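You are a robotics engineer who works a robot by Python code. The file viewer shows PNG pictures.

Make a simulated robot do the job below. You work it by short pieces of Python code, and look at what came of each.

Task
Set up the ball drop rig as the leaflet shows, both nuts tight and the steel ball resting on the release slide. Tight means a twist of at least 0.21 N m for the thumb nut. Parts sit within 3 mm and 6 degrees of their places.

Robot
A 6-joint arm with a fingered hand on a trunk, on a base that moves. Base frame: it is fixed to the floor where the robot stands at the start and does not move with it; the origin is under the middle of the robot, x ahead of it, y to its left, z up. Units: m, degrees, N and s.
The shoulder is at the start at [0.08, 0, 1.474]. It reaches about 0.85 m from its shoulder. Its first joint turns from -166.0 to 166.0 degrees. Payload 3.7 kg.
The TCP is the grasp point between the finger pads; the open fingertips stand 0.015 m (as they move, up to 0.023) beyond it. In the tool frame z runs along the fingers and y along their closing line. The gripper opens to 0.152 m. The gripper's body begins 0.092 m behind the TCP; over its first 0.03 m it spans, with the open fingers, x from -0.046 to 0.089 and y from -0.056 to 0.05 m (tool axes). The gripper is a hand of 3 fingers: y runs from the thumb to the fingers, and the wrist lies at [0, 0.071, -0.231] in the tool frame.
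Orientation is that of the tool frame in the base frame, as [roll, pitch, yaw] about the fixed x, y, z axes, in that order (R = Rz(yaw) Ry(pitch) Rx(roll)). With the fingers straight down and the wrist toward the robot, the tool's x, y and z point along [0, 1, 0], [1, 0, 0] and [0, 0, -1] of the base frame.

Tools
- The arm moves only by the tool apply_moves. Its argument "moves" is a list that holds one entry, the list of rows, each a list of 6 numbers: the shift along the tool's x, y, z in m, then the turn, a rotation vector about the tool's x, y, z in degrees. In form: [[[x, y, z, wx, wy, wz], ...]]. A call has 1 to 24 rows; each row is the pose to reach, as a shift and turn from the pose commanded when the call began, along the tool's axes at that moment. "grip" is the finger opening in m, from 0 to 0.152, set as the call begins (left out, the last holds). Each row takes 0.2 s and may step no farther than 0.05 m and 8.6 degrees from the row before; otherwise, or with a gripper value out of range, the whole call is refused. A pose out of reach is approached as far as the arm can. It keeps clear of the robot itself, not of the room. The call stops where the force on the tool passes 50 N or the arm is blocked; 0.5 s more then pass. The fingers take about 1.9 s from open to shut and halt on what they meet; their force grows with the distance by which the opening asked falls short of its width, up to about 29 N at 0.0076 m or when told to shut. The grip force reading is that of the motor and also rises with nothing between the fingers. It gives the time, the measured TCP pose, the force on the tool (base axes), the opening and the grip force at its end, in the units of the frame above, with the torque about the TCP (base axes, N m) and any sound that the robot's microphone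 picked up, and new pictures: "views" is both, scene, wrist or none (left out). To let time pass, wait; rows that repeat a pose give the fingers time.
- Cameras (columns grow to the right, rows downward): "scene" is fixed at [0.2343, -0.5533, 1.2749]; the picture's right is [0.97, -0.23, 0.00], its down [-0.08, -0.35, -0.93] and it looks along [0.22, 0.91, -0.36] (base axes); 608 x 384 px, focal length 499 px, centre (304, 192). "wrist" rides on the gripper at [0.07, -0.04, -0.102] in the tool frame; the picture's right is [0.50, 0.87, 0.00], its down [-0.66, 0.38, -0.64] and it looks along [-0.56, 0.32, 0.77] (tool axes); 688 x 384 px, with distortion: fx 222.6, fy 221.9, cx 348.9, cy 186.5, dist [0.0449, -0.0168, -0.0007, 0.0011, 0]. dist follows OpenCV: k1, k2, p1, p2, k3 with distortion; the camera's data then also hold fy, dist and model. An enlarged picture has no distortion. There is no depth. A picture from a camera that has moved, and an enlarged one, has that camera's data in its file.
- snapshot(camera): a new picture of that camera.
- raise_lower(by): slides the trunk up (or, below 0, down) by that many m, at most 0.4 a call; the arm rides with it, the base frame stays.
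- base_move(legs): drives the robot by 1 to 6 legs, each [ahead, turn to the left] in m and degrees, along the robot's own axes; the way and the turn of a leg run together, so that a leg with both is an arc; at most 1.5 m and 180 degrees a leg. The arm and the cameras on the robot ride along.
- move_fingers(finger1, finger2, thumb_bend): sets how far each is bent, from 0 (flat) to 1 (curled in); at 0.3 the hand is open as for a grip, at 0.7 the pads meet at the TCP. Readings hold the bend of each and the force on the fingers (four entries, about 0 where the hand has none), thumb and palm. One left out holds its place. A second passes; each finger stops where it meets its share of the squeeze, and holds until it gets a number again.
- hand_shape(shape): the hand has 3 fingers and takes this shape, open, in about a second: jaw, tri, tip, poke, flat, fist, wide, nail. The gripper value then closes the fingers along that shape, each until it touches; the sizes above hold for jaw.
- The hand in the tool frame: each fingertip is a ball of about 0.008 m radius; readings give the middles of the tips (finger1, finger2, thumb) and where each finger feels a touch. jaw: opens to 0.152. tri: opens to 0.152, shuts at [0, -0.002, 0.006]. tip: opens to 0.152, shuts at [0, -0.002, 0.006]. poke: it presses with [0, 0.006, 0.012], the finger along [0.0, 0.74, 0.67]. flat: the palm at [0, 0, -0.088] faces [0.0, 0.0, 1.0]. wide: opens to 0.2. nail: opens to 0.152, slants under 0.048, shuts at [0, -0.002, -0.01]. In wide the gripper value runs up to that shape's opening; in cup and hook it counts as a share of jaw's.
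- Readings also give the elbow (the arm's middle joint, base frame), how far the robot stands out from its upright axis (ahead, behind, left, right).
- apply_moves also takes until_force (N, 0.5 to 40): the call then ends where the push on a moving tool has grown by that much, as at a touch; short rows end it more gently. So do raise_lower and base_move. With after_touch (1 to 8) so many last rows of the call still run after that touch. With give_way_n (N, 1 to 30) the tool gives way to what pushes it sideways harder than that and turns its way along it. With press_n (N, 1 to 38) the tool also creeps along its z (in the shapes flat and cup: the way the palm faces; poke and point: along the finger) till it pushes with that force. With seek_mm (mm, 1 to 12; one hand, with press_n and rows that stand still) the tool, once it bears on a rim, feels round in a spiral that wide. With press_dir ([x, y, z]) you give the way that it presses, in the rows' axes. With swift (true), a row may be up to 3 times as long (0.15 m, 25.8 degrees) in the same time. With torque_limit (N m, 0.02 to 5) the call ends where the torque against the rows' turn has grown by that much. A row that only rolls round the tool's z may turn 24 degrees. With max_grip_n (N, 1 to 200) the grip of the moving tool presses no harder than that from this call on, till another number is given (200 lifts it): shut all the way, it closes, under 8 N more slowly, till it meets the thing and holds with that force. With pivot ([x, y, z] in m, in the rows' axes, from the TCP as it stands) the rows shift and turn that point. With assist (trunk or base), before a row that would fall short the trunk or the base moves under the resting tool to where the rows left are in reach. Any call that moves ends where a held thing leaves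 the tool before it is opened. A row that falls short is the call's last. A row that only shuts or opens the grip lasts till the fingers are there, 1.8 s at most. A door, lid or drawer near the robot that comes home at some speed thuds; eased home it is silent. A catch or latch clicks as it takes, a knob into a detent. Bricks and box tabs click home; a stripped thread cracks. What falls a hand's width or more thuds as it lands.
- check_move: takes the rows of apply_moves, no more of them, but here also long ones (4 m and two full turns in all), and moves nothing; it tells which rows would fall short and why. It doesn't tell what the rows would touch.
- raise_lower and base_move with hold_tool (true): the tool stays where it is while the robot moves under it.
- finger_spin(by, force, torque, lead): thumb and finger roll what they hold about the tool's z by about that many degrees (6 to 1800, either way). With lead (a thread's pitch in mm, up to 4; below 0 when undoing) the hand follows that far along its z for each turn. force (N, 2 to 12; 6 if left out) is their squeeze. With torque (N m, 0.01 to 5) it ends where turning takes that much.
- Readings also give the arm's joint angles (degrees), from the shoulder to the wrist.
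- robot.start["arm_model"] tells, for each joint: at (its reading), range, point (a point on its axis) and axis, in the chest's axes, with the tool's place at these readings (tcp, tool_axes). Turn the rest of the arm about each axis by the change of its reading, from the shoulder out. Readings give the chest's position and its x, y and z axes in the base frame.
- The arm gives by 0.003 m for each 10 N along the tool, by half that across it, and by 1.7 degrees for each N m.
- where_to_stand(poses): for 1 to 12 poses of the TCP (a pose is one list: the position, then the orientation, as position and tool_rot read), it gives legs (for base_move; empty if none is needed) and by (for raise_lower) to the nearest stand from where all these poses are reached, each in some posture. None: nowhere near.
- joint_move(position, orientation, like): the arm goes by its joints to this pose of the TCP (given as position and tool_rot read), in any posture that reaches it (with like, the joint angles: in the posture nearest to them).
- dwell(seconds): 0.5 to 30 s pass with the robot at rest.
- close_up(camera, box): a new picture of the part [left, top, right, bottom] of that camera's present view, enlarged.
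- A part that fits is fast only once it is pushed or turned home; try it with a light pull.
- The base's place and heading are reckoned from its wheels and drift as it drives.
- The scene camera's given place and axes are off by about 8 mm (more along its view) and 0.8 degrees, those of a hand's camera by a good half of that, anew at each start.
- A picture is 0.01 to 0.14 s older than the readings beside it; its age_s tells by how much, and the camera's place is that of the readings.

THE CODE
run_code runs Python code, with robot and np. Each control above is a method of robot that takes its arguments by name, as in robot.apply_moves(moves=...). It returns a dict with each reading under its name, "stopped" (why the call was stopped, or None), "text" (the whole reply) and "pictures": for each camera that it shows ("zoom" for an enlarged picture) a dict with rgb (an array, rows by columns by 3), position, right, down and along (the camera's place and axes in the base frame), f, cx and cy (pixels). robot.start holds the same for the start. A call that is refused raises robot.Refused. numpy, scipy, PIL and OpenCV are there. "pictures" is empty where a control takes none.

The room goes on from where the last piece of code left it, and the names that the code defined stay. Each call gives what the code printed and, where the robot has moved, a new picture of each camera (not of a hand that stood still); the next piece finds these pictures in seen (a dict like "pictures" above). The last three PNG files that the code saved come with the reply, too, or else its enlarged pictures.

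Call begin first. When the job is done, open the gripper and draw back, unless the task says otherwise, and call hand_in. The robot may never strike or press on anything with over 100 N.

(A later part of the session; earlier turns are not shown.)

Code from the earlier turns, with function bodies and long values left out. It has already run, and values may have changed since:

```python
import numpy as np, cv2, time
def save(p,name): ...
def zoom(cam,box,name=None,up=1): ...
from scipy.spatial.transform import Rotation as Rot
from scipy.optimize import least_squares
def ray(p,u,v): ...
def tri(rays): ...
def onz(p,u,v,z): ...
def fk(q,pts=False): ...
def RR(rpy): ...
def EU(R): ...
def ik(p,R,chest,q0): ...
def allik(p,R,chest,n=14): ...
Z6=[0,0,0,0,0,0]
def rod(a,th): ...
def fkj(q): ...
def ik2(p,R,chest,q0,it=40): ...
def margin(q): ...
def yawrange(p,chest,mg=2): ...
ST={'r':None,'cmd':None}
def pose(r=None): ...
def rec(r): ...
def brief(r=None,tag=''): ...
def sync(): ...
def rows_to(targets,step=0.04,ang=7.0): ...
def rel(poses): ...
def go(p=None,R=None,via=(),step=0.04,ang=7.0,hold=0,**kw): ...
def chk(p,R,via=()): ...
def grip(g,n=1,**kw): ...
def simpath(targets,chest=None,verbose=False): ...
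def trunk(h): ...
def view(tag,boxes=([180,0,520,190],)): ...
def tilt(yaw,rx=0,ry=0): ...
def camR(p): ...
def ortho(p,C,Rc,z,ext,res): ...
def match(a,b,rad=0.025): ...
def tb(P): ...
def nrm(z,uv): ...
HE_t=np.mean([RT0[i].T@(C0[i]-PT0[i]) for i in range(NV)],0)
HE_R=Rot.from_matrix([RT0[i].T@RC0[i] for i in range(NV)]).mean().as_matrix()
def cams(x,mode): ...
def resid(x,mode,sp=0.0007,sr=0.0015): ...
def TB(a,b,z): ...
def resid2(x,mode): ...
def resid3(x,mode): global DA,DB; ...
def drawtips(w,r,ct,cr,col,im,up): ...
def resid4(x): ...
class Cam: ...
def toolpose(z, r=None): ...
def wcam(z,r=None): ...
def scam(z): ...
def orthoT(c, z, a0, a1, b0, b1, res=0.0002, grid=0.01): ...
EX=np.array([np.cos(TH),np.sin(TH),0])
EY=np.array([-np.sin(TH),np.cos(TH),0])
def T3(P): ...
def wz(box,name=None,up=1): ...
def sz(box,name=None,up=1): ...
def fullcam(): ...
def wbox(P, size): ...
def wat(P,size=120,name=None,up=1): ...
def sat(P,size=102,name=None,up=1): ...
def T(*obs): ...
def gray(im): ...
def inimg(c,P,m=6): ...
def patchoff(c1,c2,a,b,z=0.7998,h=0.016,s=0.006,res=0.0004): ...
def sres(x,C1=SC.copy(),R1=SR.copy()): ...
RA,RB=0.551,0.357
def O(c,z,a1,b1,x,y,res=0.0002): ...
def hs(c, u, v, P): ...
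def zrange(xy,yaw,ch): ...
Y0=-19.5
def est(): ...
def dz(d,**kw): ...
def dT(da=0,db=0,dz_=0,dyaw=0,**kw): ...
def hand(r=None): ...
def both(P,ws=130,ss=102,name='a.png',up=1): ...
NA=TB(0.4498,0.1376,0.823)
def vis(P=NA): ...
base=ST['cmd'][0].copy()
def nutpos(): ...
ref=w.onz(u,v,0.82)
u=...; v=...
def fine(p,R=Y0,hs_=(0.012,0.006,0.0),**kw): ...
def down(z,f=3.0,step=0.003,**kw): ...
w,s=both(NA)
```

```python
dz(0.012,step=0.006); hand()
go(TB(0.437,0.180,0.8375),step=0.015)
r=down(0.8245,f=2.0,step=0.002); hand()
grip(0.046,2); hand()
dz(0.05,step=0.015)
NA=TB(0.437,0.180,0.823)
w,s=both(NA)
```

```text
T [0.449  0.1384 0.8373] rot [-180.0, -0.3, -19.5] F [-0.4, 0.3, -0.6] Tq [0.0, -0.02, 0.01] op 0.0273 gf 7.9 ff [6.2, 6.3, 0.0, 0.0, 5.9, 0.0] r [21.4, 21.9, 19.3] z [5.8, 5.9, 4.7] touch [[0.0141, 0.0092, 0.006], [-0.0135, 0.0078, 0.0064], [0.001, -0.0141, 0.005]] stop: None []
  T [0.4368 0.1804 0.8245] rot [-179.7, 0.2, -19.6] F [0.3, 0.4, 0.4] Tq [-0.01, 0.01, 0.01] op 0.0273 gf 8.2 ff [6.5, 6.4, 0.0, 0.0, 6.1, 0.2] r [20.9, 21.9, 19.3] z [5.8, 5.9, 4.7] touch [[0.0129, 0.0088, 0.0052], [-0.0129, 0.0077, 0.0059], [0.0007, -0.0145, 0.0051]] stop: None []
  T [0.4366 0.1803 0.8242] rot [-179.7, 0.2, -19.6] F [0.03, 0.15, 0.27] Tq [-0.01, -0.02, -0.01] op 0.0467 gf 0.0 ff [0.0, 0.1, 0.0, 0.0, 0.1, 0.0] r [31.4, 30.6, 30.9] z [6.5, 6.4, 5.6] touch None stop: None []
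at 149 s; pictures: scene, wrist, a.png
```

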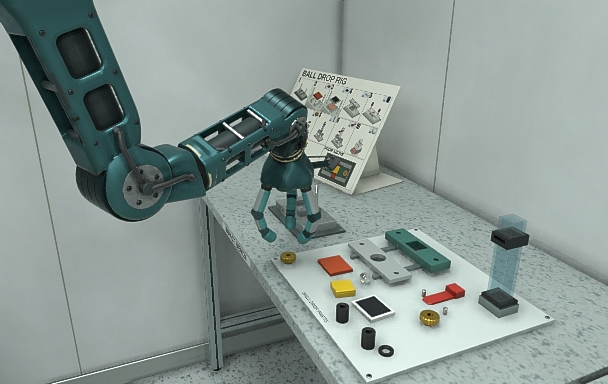

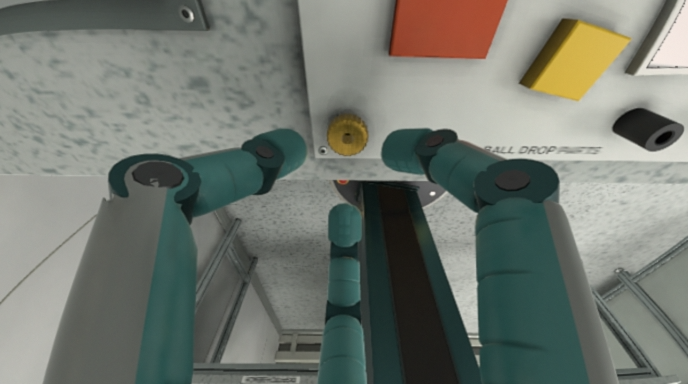

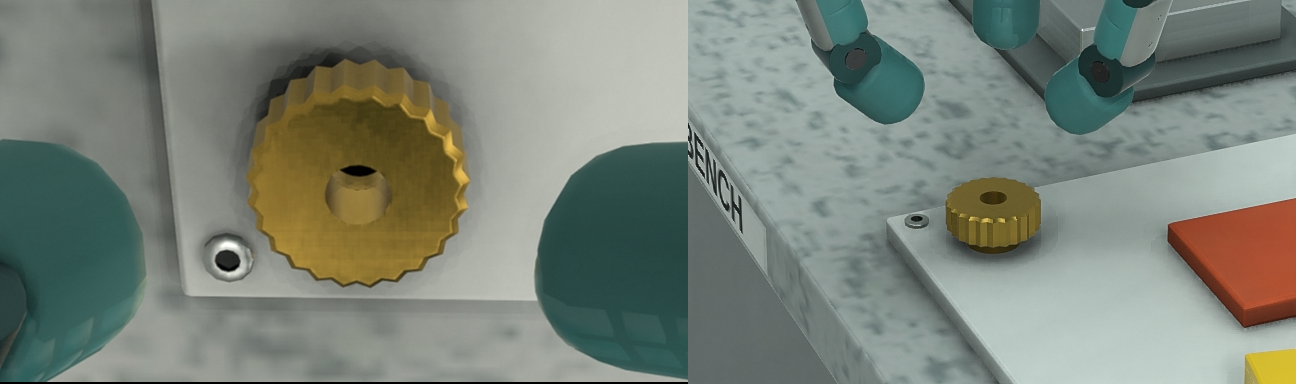

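```python
PAD=TB(0.5083,0.1265,0.8148)
go(TB(0.48,0.14,0.88),Y0-1.4,grip=0.078)
fine(TB(0.5118,0.1264,0.845),Y0-1.4); hand()
r=down(0.815,f=1.5,step=0.002); hand()
w,s=both(PAD,220,128)
```

```text
fine off [ 0.3  0.1 -0.9] [0.31 0.05 0.28]
  T [0.5112 0.1264 0.8451] rot [179.8, 0.0, -21.1] F [-0.1, -0.1, 0.6] Tq [0.01, -0.05, 0.01] op 0.0781 gf 0.0 ff [0.0, 0.1, 0.0, 0.1, 0.0, 0.0] r [47.5, 47.7, 46.9] z [6.2, 6.0, 6.0] touch None stop: None []
  [go] stopped in row 13: the force on the tool changed by as much as was asked; the commanded pose now lies on the row's line, as far along as the tool got []
  T [0.512  0.1269 0.8234] rot [179.8, -0.1, -21.1] F [0.6, 0.1, 1.9] Tq [-0.03, 0.02, 0.0] op 0.078 gf 0.2 ff [1.0, 0.1, 0.1, 0.1, 0.0, 0.0] r [47.5, 47.7, 46.9] z [6.2, 6.0, 6.0] touch [[0.0423, 0.024, 0.0157], None, None] stop: stopped in row 13: the force on the tool changed by as much as was asked; the commanded pose now lies on the row's line, as far along as the tool got []
at 155 s; pictures: scene, wrist, a.png
```

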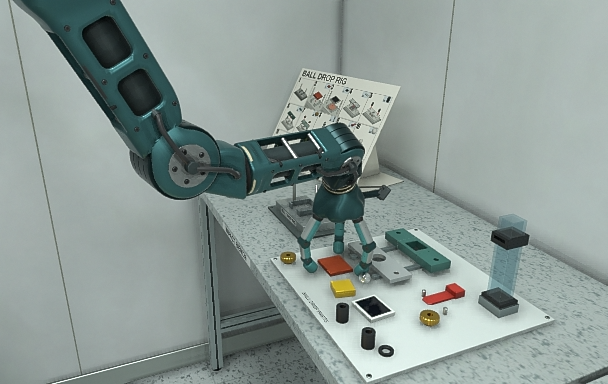

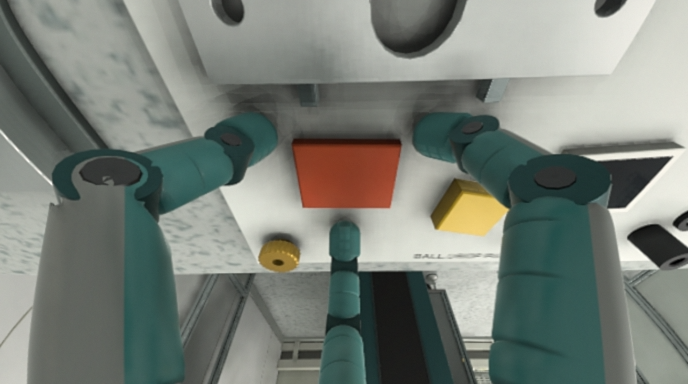

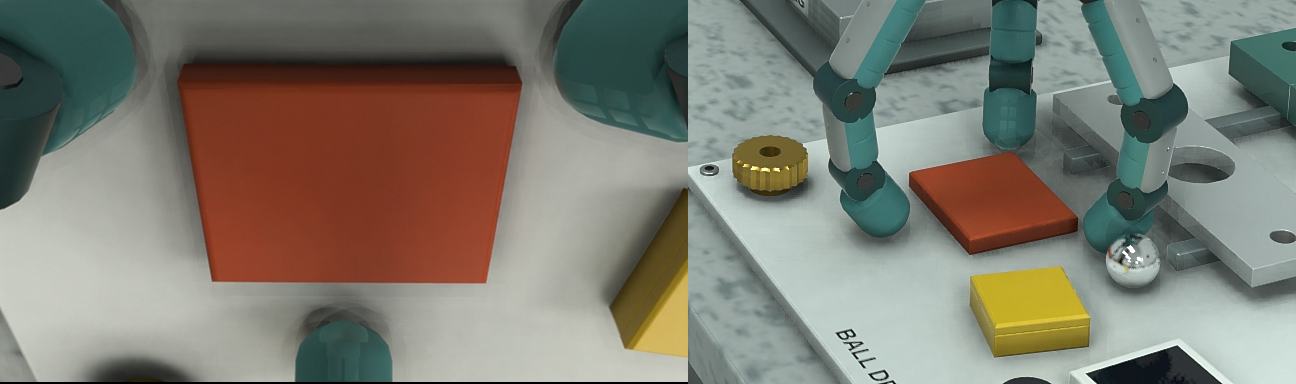

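```python
r=grip(0.0,3,max_grip_n=5); hand()
r=rec(robot.dwell(seconds=1)); hand()
w,s=both(PAD,220,128)
```

```text
T [0.5098 0.1272 0.8232] rot [179.8, 0.1, -21.1] F [-0.15, 0.04, 1.3] Tq [0.01, -0.04, -0.02] op 0.0608 gf 5.1 ff [1.1, 0.7, 0.0, 0.0, 0.5, 0.0] r [42.0, 30.7, 40.0] z [5.9, 5.8, 5.4] touch [[0.035, 0.0168, 0.0123], [-0.0219, 0.0122, 0.0102], [0.004, -0.034, 0.0081]] stop: None []
  T [0.5102 0.1271 0.8235] rot [179.8, 0.0, -21.1] F [-0.15, -0.28, 1.32] Tq [0.0, -0.03, -0.01] op 0.0572 gf 4.9 ff [4.6, 2.4, 0.0, 0.0, 3.7, 0.1] r [39.9, 29.8, 38.6] z [5.8, 4.7, 6.6] touch [[0.032, 0.0151, 0.0091], [-0.0211, 0.0118, 0.0088], [0.0032, -0.0332, 0.0088]] stop: None []
at 158 s; pictures: scene, wrist, a.png
```

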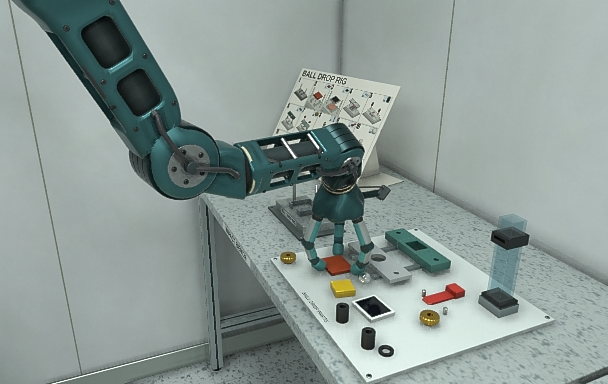

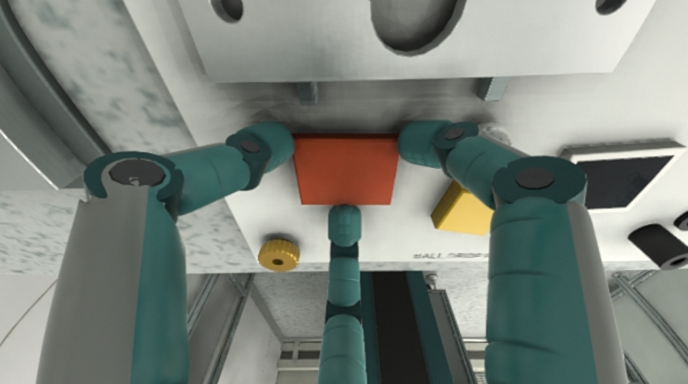

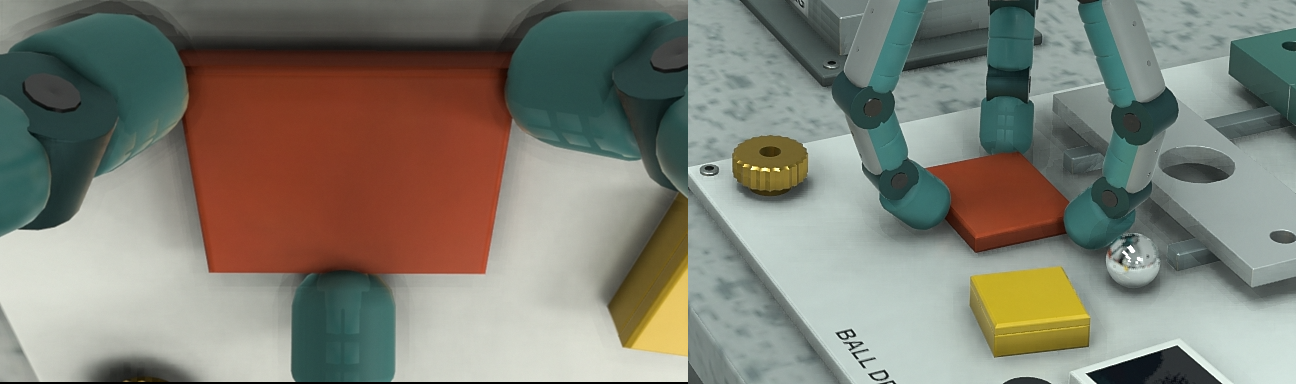

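```python
dz(0.010,step=0.003); hand()
r=rec(robot.dwell(seconds=2)); hand()
w,s=both(PAD+[0,0,0.01],220,128)
```

```text
T [0.5108 0.1267 0.8328] rot [179.8, 0.0, -21.1] F [-0.1, -0.2, 0.1] Tq [0.0, -0.02, 0.01] op 0.0498 gf 5.3 ff [3.0, 0.0, 0.0, 0.1, 3.2, 0.0] r [34.6, 22.5, 33.6] z [5.5, 3.6, 6.2] touch [[0.0317, 0.0124, 0.0154], None, [0.0039, -0.0364, 0.0132]] stop: None []
  T [0.511  0.1268 0.8328] rot [179.8, 0.0, -21.1] F [0.07, -0.05, -0.2] Tq [-0.01, 0.01, 0.02] op 0.0502 gf 4.7 ff [2.9, 0.0, 0.0, 0.1, 3.0, 0.0] r [34.6, 22.5, 33.6] z [5.5, 3.6, 6.2] touch [[0.0321, 0.0128, 0.0155], None, [0.0044, -0.0365, 0.0136]] stop: None []
at 161 s; pictures: scene, wrist, a.png
```

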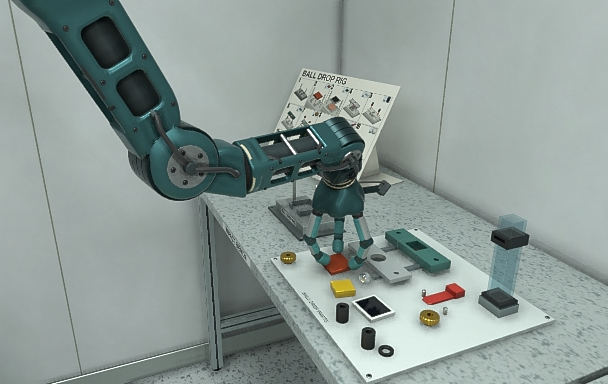

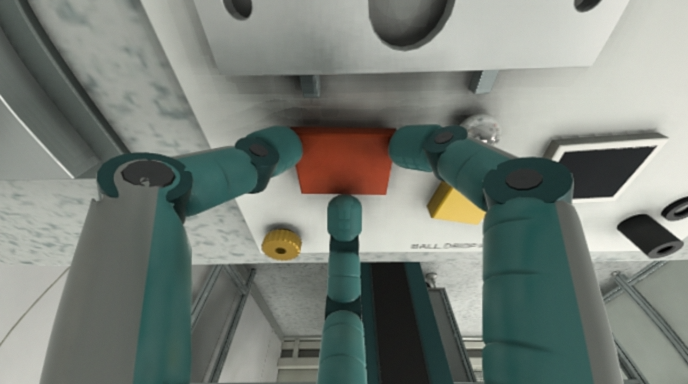

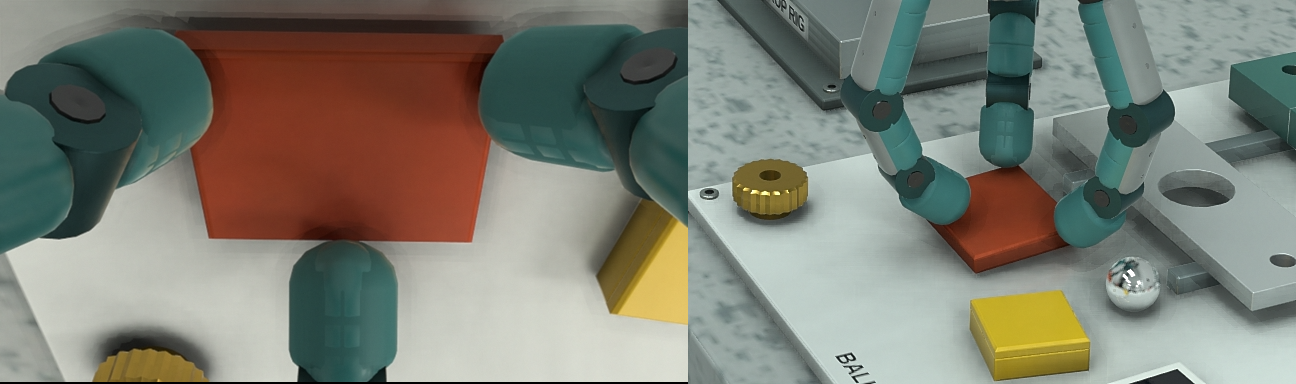

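```python
r=down(0.828,f=1.5,step=0.002); hand()
grip(0.075,3); hand()
dz(0.03,step=0.01)
w,s=both(PAD,220,128)
save(orthoT(w,0.8143,0.47,0.55,0.085,0.17,0.0001,0.005),'b.png')
```

```text
[go] stopped in row 3: the force on the tool changed by as much as was asked; the commanded pose now lies on the row's line, as far along as the tool got []
  T [0.5125 0.1264 0.8285] rot [179.8, 0.1, -21.1] F [-0.4, -0.6, -0.1] Tq [-0.02, 0.02, 0.01] op 0.0502 gf 4.3 ff [3.2, 0.0, 0.0, 0.0, 3.8, 0.1] r [34.6, 21.6, 33.6] z [5.5, 2.4, 6.2] touch [[0.0316, 0.013, 0.0154], None, [0.0042, -0.0358, 0.0139]] stop: stopped in row 3: the force on the tool changed by as much as was asked; the commanded pose now lies on the row's line, as far along as the tool got []
  T [0.5126 0.1263 0.8283] rot [179.8, 0.0, -21.1] F [0.0, -0.03, 0.31] Tq [0.02, -0.03, -0.01] op 0.0745 gf 0.1 ff [0.0, 0.1, 0.0, 0.1, 0.0, 0.0] r [45.7, 46.1, 45.8] z [5.9, 6.5, 5.7] touch None stop: None []
at 165 s; pictures: scene, wrist, a.png, b.png
```

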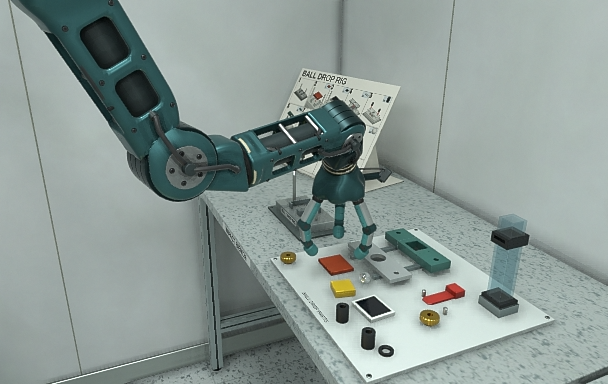

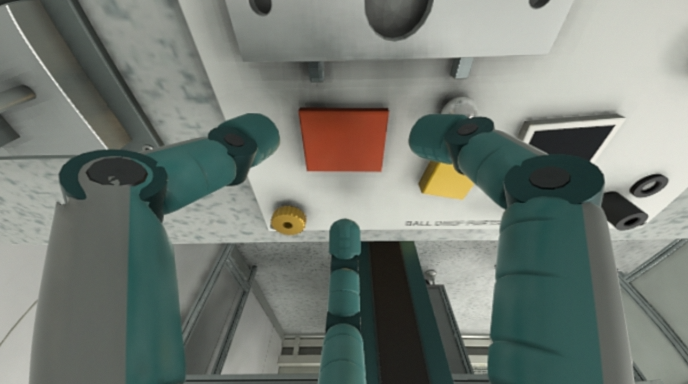

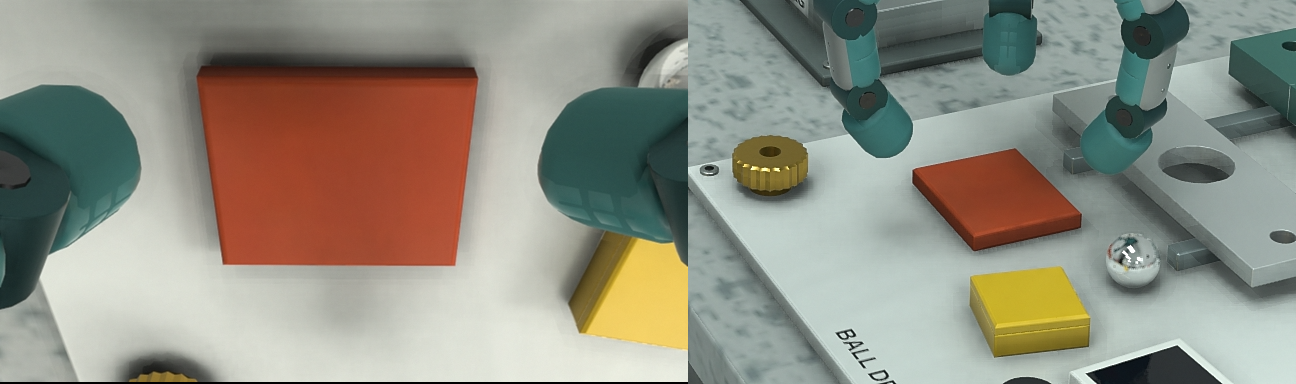

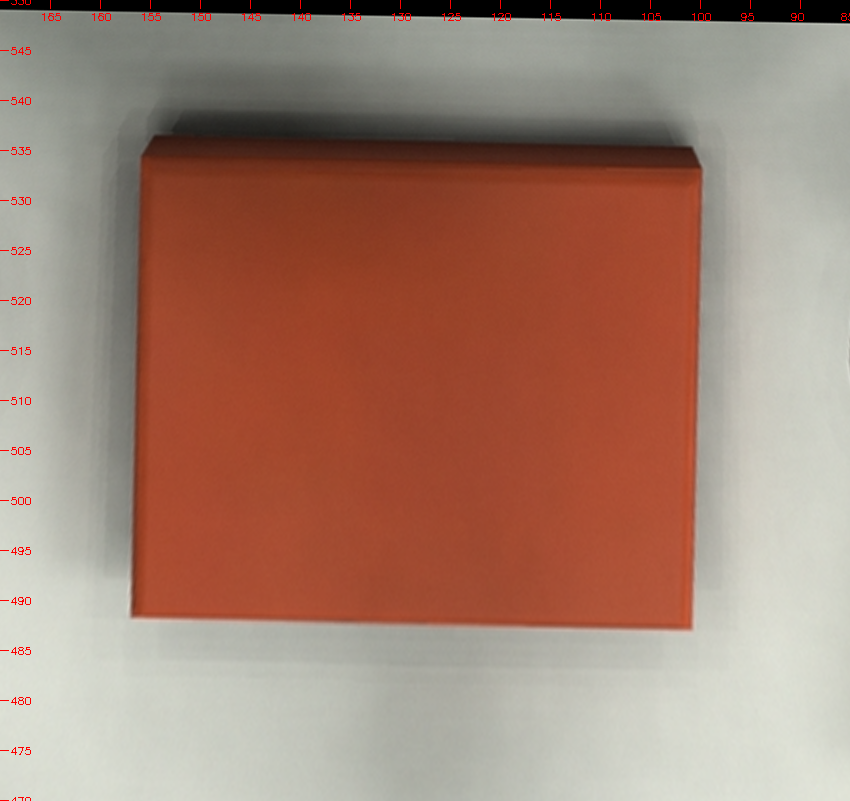

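```python
PAD=TB(0.511,0.1283,0.8143)
rec(robot.hand_shape(shape='nail')); grip(0.066,5); hand()
fine(TB(0.519,0.1281,0.84),Y0-1.3); hand()
r=down(0.812,f=1.5,step=0.002); hand()
w,s=both(PAD,220,110)
```

```text
T [0.5111 0.1272 0.8588] rot [179.8, 0.0, -21.1] F [-0.02, -0.08, 0.01] Tq [0.02, -0.03, 0.03] op 0.0665 gf 0.1 ff [0.0, 0.0, 0.0, 0.0, 0.0, 0.0] r [40.5, 41.5, 40.8] z [2.1, 2.2, 1.4] touch None stop: None []
  fine off [-0.3  0.4  0.1] [-0.17  0.12 -0.33]
  T [0.5174 0.129  0.8391] rot [179.9, -0.5, -20.6] F [-0.5, 0.5, 0.3] Tq [-0.01, -0.02, 0.02] op 0.0663 gf 0.2 ff [0.0, 0.0, 0.0, 0.0, 0.1, 0.1] r [40.5, 41.5, 40.8] z [2.1, 2.2, 1.4] touch None stop: None []
  [go] stopped in row 12: the force on the tool changed by as much as was asked; the commanded pose now lies on the row's line, as far along as the tool got []
  T [0.5194 0.1275 0.8198] rot [179.8, -0.4, -20.6] F [0.2, 0.4, 0.2] Tq [-0.01, -0.02, 0.01] op 0.0663 gf 0.0 ff [0.0, 0.3, 0.0, 0.0, 0.0, 0.0] r [40.5, 41.5, 40.8] z [2.1, 2.2, 1.4] touch [None, [-0.0377, 0.0157, 0.012], None] stop: stopped in row 12: the force on the tool changed by as much as was asked; the commanded pose now lies on the row's line, as far along as the tool got []
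at 174 s; pictures: scene, wrist, a.png
```

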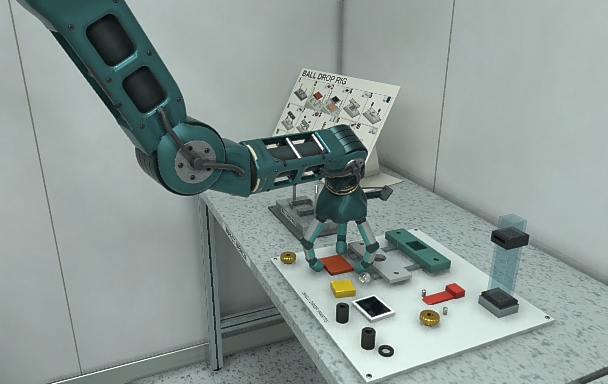

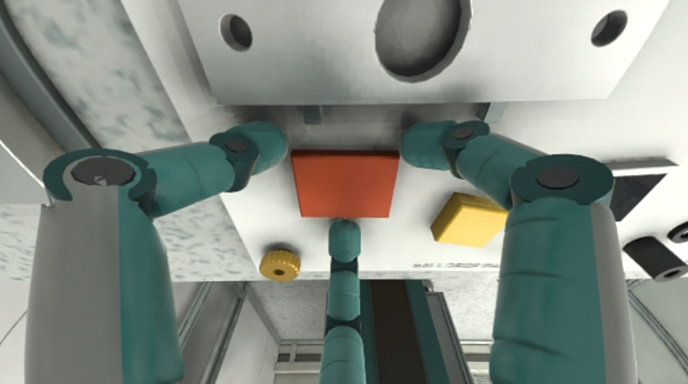

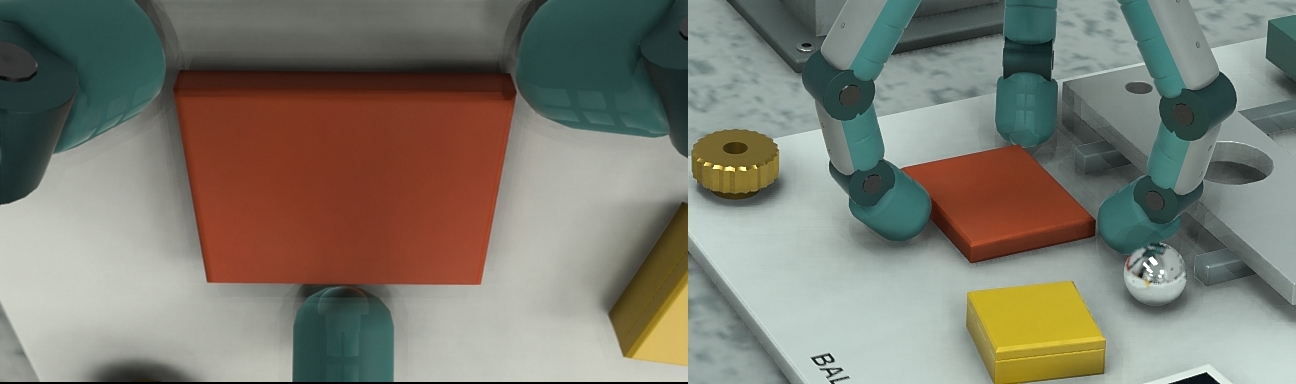

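```python
dz(0.02,step=0.01)
rec(robot.hand_shape(shape='jaw')); grip(0.052,6); rec(robot.dwell(seconds=0.5)); hand()
go(TB(0.519,0.1281,0.836),Y0-1.3)
r=down(0.822,f=1.5,step=0.001); hand()
w,s=both(PAD,200,102)
```

```text
T [0.5195 0.1268 0.8395] rot [179.8, -0.5, -20.6] F [0.07, 0.46, -0.16] Tq [-0.02, 0.05, 0.01] op 0.0506 gf 0.1 ff [0.0, 0.1, 0.1, 0.1, 0.1, 0.0] r [34.1, 33.9, 35.0] z [5.9, 5.7, 7.3] touch None stop: None []
  [go] stopped in row 9: the force on the tool changed by as much as was asked; the commanded pose now lies on the row's line, as far along as the tool got []
  T [0.5182 0.1287 0.8286] rot [179.8, -0.4, -20.6] F [-0.6, 0.4, 1.0] Tq [-0.03, 0.03, -0.01] op 0.0539 gf 0.1 ff [0.0, 0.5, 0.0, 0.1, 0.0, 0.1] r [34.1, 34.6, 35.7] z [5.9, 6.0, 6.2] touch [None, [-0.0262, 0.0144, 0.0135], None] stop: stopped in row 9: the force on the tool changed by as much as was asked; the commanded pose now lies on the row's line, as far along as the tool got []
at 183 s; pictures: scene, wrist, a.png
```

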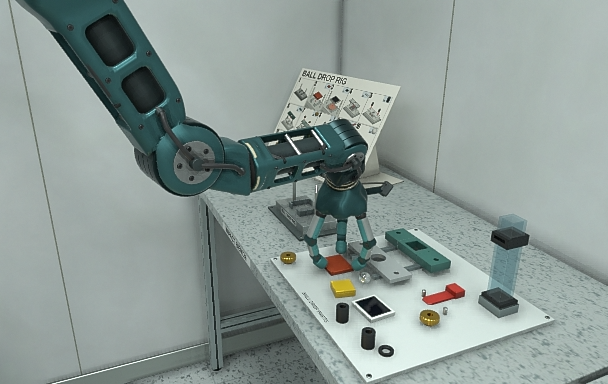

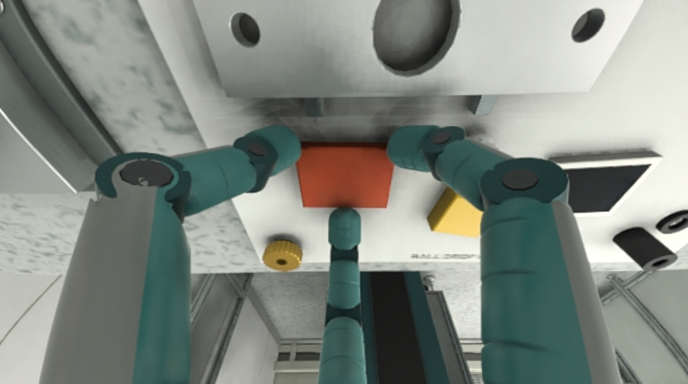

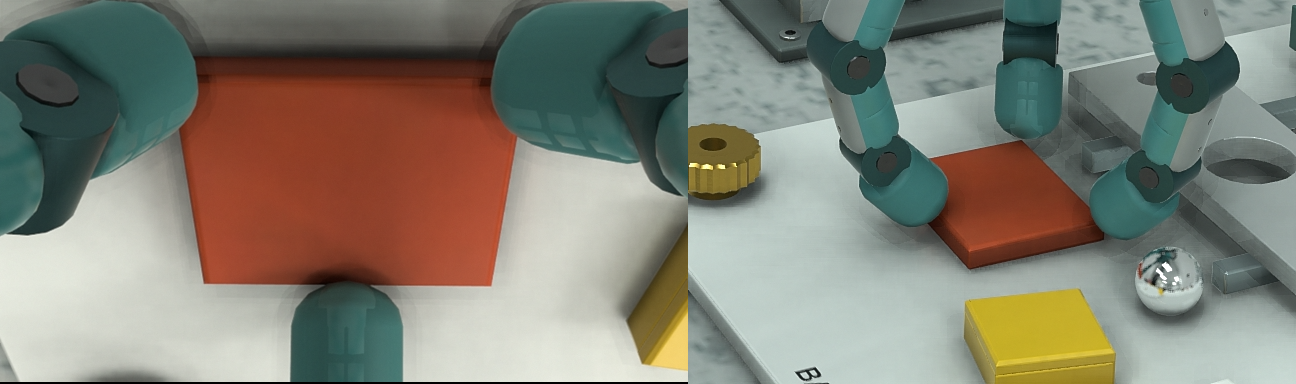

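```python
def press(n,rows=5,**kw):
    p0,R=ST['cmd']; r=rec(robot.apply_moves(moves=[[Z6]*rows],press_n=n,**kw)); ST['cmd']=(np.r_[p0[:2],est()[0][2]],R); return r
r=press(3); hand()
r=press(3,rows=6,grip=0.0,max_grip_n=5); hand()
r=rec(robot.dwell(seconds=1)); hand()
dz(0.008,step=0.002); hand()
r=rec(robot.dwell(seconds=1)); hand()
w,s=both(PAD+[0,0,0.005],200,102)
```

```text
T [0.5187 0.1277 0.8277] rot [179.9, -0.5, -20.6] F [-0.12, -0.08, 2.31] Tq [0.0, 0.03, -0.02] op 0.0528 gf 0.0 ff [1.2, 1.8, 0.0, 0.1, 1.2, 0.1] r [34.1, 34.6, 35.7] z [5.9, 6.0, 6.2] touch [[0.0248, 0.0166, 0.012], [-0.0261, 0.0146, 0.0109], [-0.0002, -0.0316, 0.0117]] stop: None []
  T [0.5188 0.1282 0.8292] rot [179.9, -0.5, -20.5] F [0.16, -0.58, 3.81] Tq [-0.02, 0.07, 0.01] op 0.0496 gf 4.5 ff [4.5, 5.0, 0.0, 0.1, 2.2, 0.1] r [31.9, 31.5, 30.2] z [5.4, 5.9, 4.8] touch [[0.0267, 0.0175, 0.014], [-0.0261, 0.0174, 0.0149], [-0.0003, -0.0306, 0.0117]] stop: None []
  T [0.5188 0.1282 0.8291] rot [179.9, -0.5, -20.5] F [1.1, -0.59, 2.78] Tq [-0.01, 0.07, 0.05] op 0.0496 gf 5.0 ff [4.4, 5.1, 0.0, 0.0, 2.1, 0.0] r [31.9, 31.5, 30.2] z [5.4, 5.9, 4.8] touch [[0.0261, 0.0175, 0.0142], [-0.0264, 0.0172, 0.0141], [-0.0007, -0.03, 0.0134]] stop: None []
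  T [0.5193 0.1275 0.8349] rot [179.9, -0.5, -20.6] F [0.0, -0.1, 0.0] Tq [0.02, -0.02, 0.02] op 0.0492 gf 4.7 ff [4.0, 4.0, 0.1, 0.1, 1.8, 0.0] r [31.9, 31.5, 30.2] z [5.4, 5.9, 4.8] touch [[0.0261, 0.0171, 0.0154], [-0.0262, 0.0163, 0.0137], [-0.0012, -0.0309, 0.0134]] stop: None []
  T [0.5193 0.1274 0.8349] rot [179.9, -0.5, -20.6] F [-0.33, -0.3, -0.26] Tq [-0.01, 0.0, 0.0] op 0.0492 gf 5.2 ff [4.0, 4.1, 0.0, 0.0, 1.8, 0.0] r [31.9, 31.5, 30.2] z [5.4, 5.9, 4.8] touch [[0.0257, 0.0173, 0.0154], [-0.0259, 0.0167, 0.0144], [-0.0011, -0.0308, 0.0132]] stop: None []
at 189 s; pictures: scene, wrist, a.png
```

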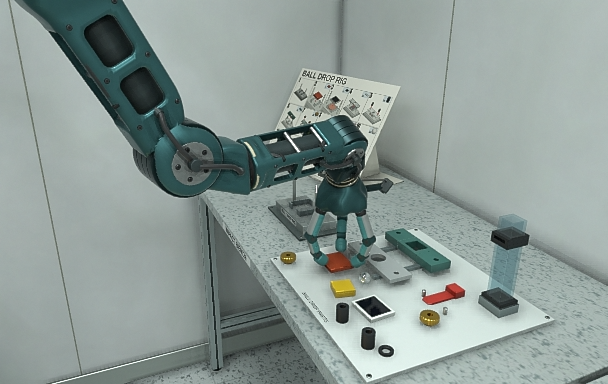

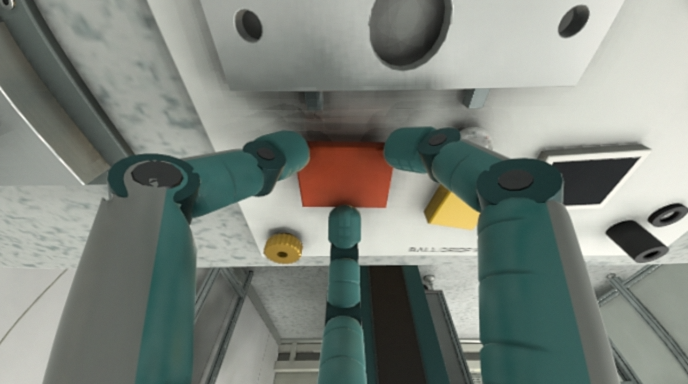

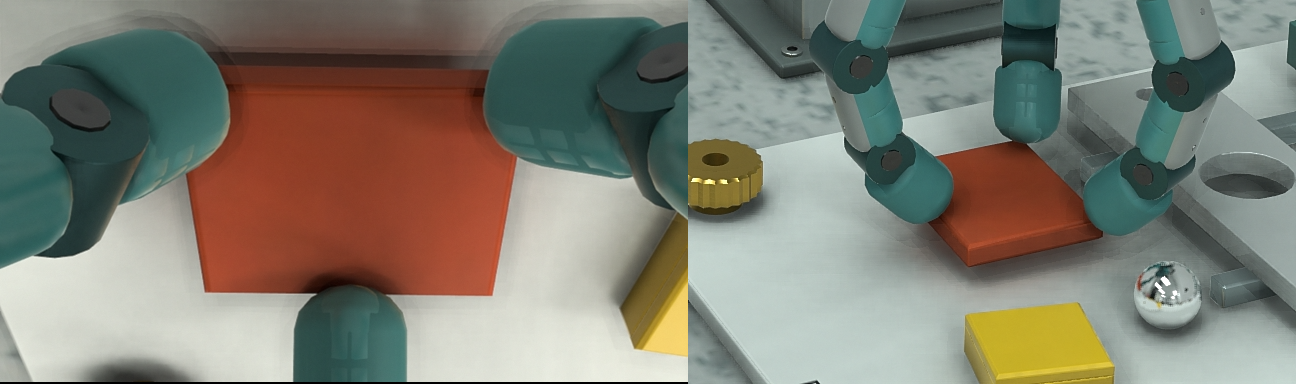

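```python
dz(0.012,step=0.004)
trunk(1.345); hand()
fine(TB(0.519,0.1281,0.85),Y0-1.3,hs_=(0.008,0.004,0.0),step=0.004); hand()
p,R=ST['cmd']
w=wat(p+[0,0,-0.015],160,'a.png',2); s=sat(p+[-0.005,0,-0.015],102,'b.png',2)
```

```text
trunk [0.0003, 0.001, 1.3439] None moved [-0.0007 -0.0005 -0.0016]
  T [0.5182 0.1277 0.8474] rot [179.9, 0.0, -20.6] F [0.7, 0.7, -0.2] Tq [0.02, 0.02, -0.03] op 0.0489 gf 4.7 ff [3.9, 3.8, 0.0, 0.0, 1.8, 0.0] r [31.9, 31.5, 30.2] z [5.4, 5.9, 4.8] touch [[0.0263, 0.0174, 0.015], [-0.0259, 0.0172, 0.0151], [-0.0012, -0.0313, 0.0134]] stop: None []
  fine off [-0.1  0.9 -0.1] [ 0.16 -0.05 -0.15]
  T [0.5195 0.1274 0.8503] rot [179.8, -0.2, -20.5] F [0.4, 0.2, 0.1] Tq [-0.02, -0.02, -0.01] op 0.0489 gf 4.7 ff [3.9, 3.8, 0.0, 0.0, 1.8, 0.0] r [31.9, 31.5, 30.2] z [5.4, 5.9, 4.8] touch [[0.0262, 0.018, 0.0152], [-0.0259, 0.0166, 0.0149], [-0.0006, -0.0308, 0.0133]] stop: None []
at 194 s; pictures: scene, wrist, a.png, b.png
```

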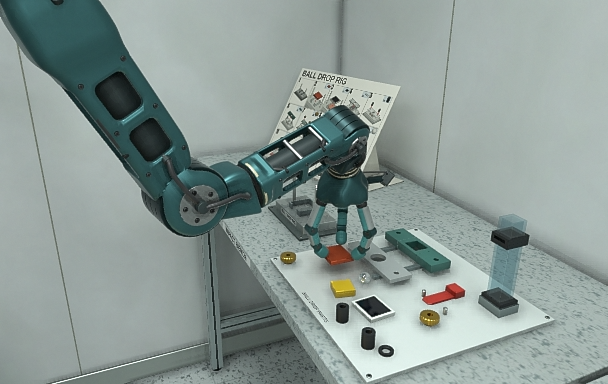

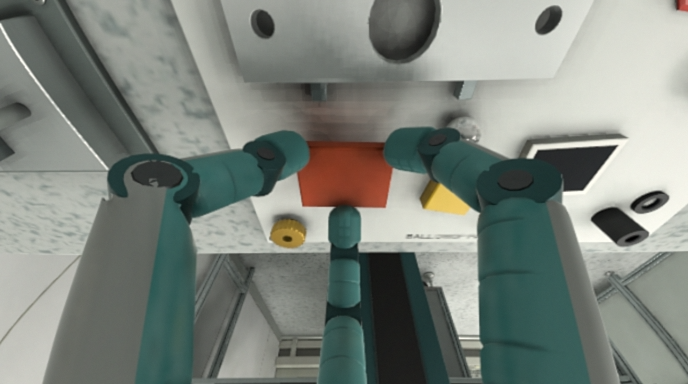

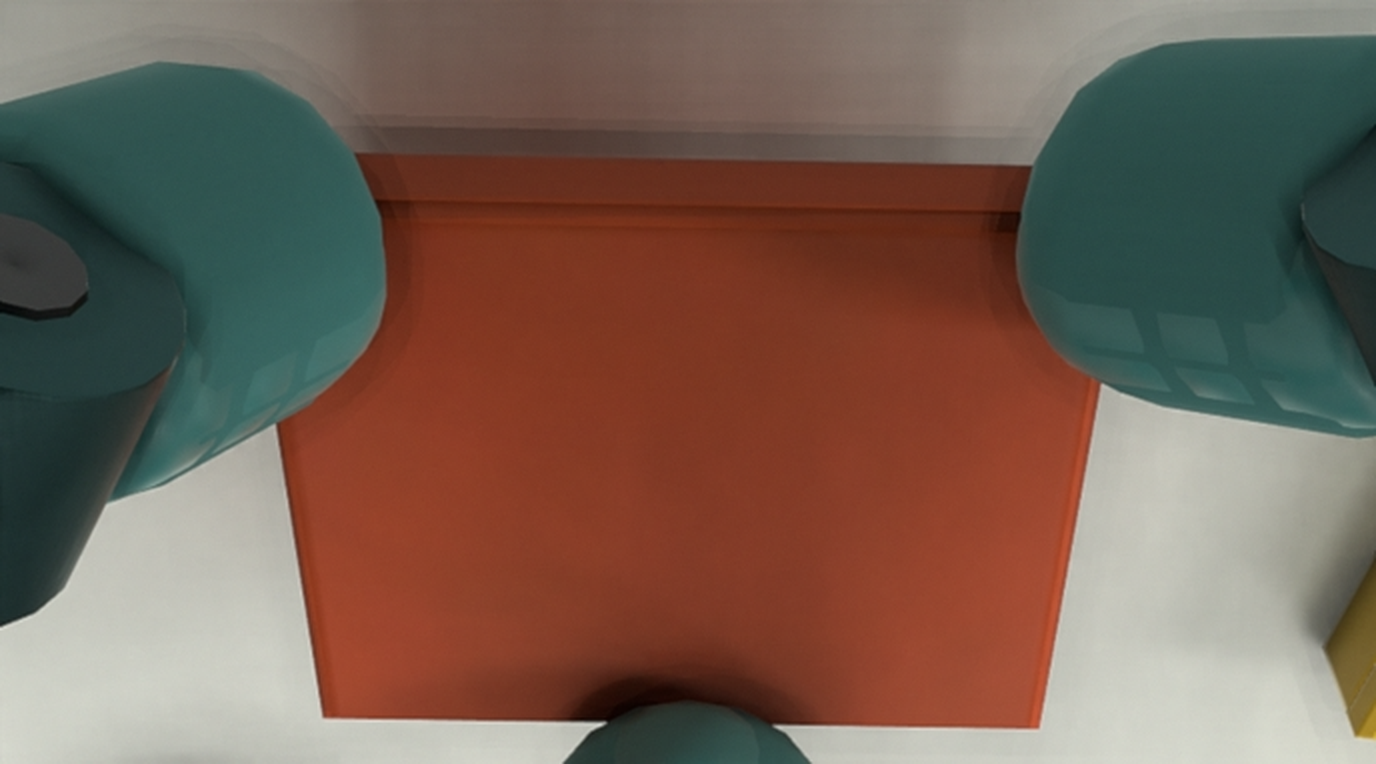

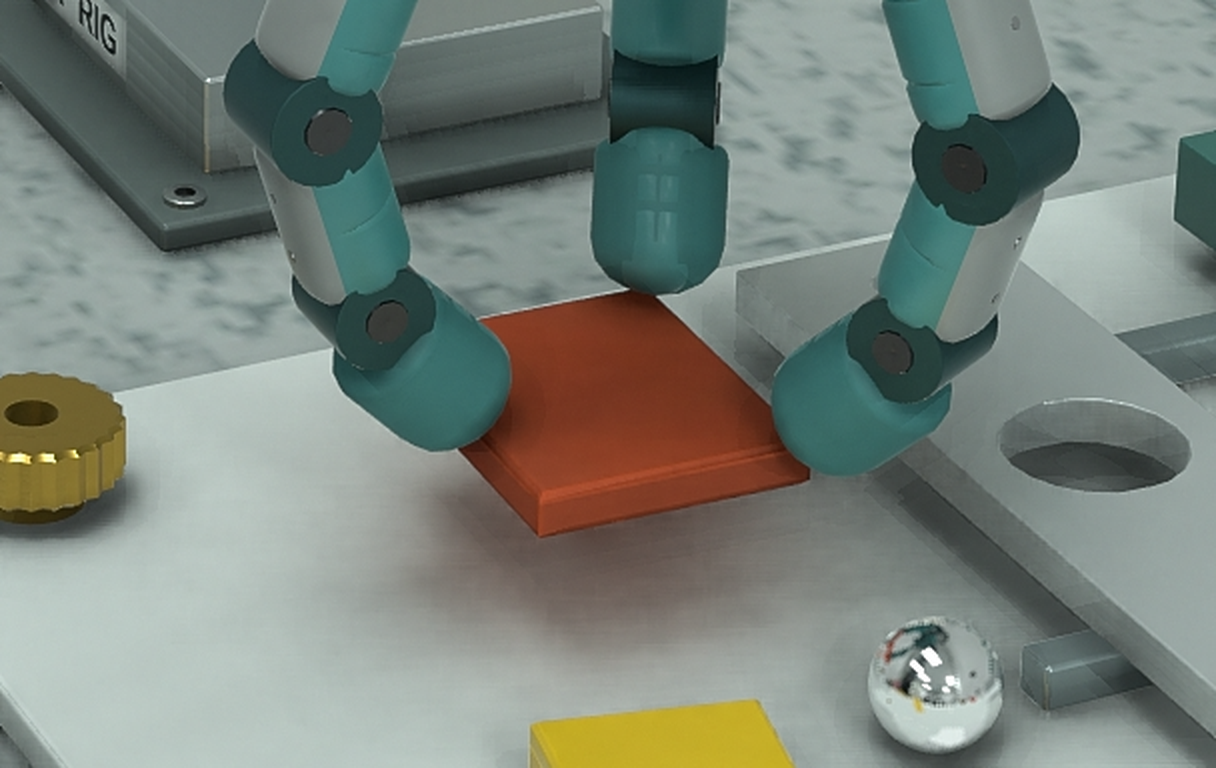

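```python
RT_=np.array([EX,EY,[0,0,1]]).T
def fitpose(obs,p0,yaw0=0,up=2,tiltsd=None):
    # obs: (cam,u,v,P) point, or (cam,u,v,P,Q) pixel on the edge PQ; model in mm, table axes
    def W(x,P): return p0+x[:3]+RT_@Rot.from_rotvec(x[3:]).as_matrix()@(np.array(P)/1000.)
    def f(x):
        e=[]
        for o in obs:
            c=o[0];uv=np.array(o[1:3])/up; k=np.linalg.norm(p0-c.C)/c.z['f']*1000
            if len(o)==4: e+=list((c.proj(W(x,o[3]))-uv)*k)
            else:
                A=c.proj(W(x,o[3]));B=c.proj(W(x,o[4]));d=(B-A)/np.linalg.norm(B-A); e.append((d[0]*(uv-A)[1]-d[1]*(uv-A)[0])*k)
        if tiltsd: e+=list(np.degrees(x[3:5])/tiltsd*0.2)
        return np.array(e)
    s=least_squares(f,np.r_[0,0,0,0,0,np.radians(yaw0)],x_scale=1e-3)
    P=p0+s.x[:3]; Rm=RT_@Rot.from_rotvec(s.x[3:]).as_matrix()
    print('fit',T3(P).round(4),'rot',np.degrees(s.x[3:]).round(2),'res mm',s.fun.round(2))
    return P,Rm
def intool(P,Rm,c): return c.tR.T@(P-c.tp),c.tR.T@Rm
ha,hb=23,28
obs=[(w,324,717,(-ha,hb,0)),(w,1039,728,(-ha,-hb,0)),(w,276,424,(-ha,hb,0),(ha,hb,0)),(w,1100,385,(-ha,-hb,0),(ha,-hb,0)),
(w,356,153,(ha,hb,-6),(ha,-hb,-6)),(w,1031,166,(ha,hb,-6),(ha,-hb,-6))]
P,Rm=fitpose(obs,PAD+[0,0,0.02],-1.3); print(intool(P,Rm,w)[0])
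obs+=[(s,540,537,(-ha,-hb,-6)),(s,809,479,(ha,-hb,-6)),(s,482,318,(-ha,hb,0),(ha,hb,0)),(s,640,291,(-ha,hb,0),(ha,hb,0))]
P,Rm=fitpose(obs,PAD+[0,0,0.02],-1.3); print(intool(P,Rm,w)[0], T3(w.tp),EU(w.tR))
```

```text
fit [0.5109 0.1288 0.8368] rot [-0.36 -0.42 -1.5 ] res mm [-0.01 -0.01 -0.01  0.01 -0.01 -0.01 -0.02  0.02]
[-0.0072  0.0037  0.014 ]
fit [0.5105 0.1288 0.836 ] rot [-0.14  0.13 -1.38] res mm [ 0.24 -0.01  0.   -0.2  -0.31  0.18 -0.03  0.18 -0.47 -0.33  0.13  0.   -0.17  0.28]
[-0.0075  0.004   0.0148] [0.519  0.1284 0.8509] [179.7531  -0.1422 -20.559 ]
at 194 s; pictures: none, as the robot has not moved
```

```python
HP=np.array([-0.0073,0.0038,0.0142]); HR=intool(P,Rm,w)[1]
def tool_for(Pobj,yaw=0.0,level=True):
    Ro=RT_@Rot.from_euler('z',yaw,degrees=True).as_matrix(); Rt=Ro@HR.T
    if not level: Rt=RR([180,0,EU(Rt)[2]])
    return np.array(Pobj)-Rt@HP,Rt
pt,Rt=tool_for(TB(RA,RB,0.8365+0.006+0.004),0,False); print(T3(pt),EU(Rt))
hi=np.r_[pt[:2],0.945]; up_=np.r_[ST['cmd'][0][:2],0.945]
print(simpath([(up_,Rt),(hi,Rt),(pt,Rt)]))
go(up_,Rt,step=0.012); go(hi,Rt,step=0.015); hand()
r=go(pt+[0,0,0.014],Rt,step=0.008,until_force=4); hand()
fine(pt,Rt,hs_=(0.010,0.005,0.001),step=0.005); hand()
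w=wat(TB(RA,RB,0.84),190,'a.png',2); s=sat(TB(RA,RB,0.84),102,'b.png',2)
```

```text
[0.5592 0.3567 0.8607] [180.       0.     -19.1751]
(np.float64(18.8), (array([0.485, 0.453, 0.945]), array([-45.,  49.,   0.,  56.,  17., -68., 153.])), array([-45.,  50.,   0.,  34.,  22., -49., 145.]))
  [go] stopped in row 8: the held thing left the tool; the commanded pose is now the measured one []
  T [0.5584 0.357  0.9431] rot [179.8, -0.3, -19.1] F [-0.3, -0.4, -0.6] Tq [0.04, -0.01, 0.02] op 0.0 gf 4.6 ff [0.0, 0.1, 0.0, 0.0, 0.0, 0.0] r [7.0, 8.6, 8.8] z [7.1, 6.3, 5.4] touch None stop: None []
  T [0.5602 0.3558 0.8733] rot [179.9, -0.3, -19.1] F [-0.1, 0.5, -0.1] Tq [-0.01, 0.02, 0.01] op 0.0 gf 4.7 ff [0.0, 0.0, 0.0, 0.0, 0.0, 0.0] r [7.0, 8.6, 8.8] z [7.1, 6.3, 5.4] touch None stop: None []
  fine off [ 0.3 -0.2 -0.9] [-0.19 -0.16 -0.  ]
  T [0.5601 0.3561 0.86  ] rot [179.9, -0.3, -19.1] F [0.4, 0.3, 0.3] Tq [0.0, 0.04, -0.01] op 0.0 gf 4.8 ff [0.0, 0.0, 0.0, 0.0, 0.1, 0.0] r [7.0, 8.6, 8.8] z [7.1, 6.3, 5.4] touch None stop: None []
at 205 s; pictures: scene, wrist, a.png, b.png
```

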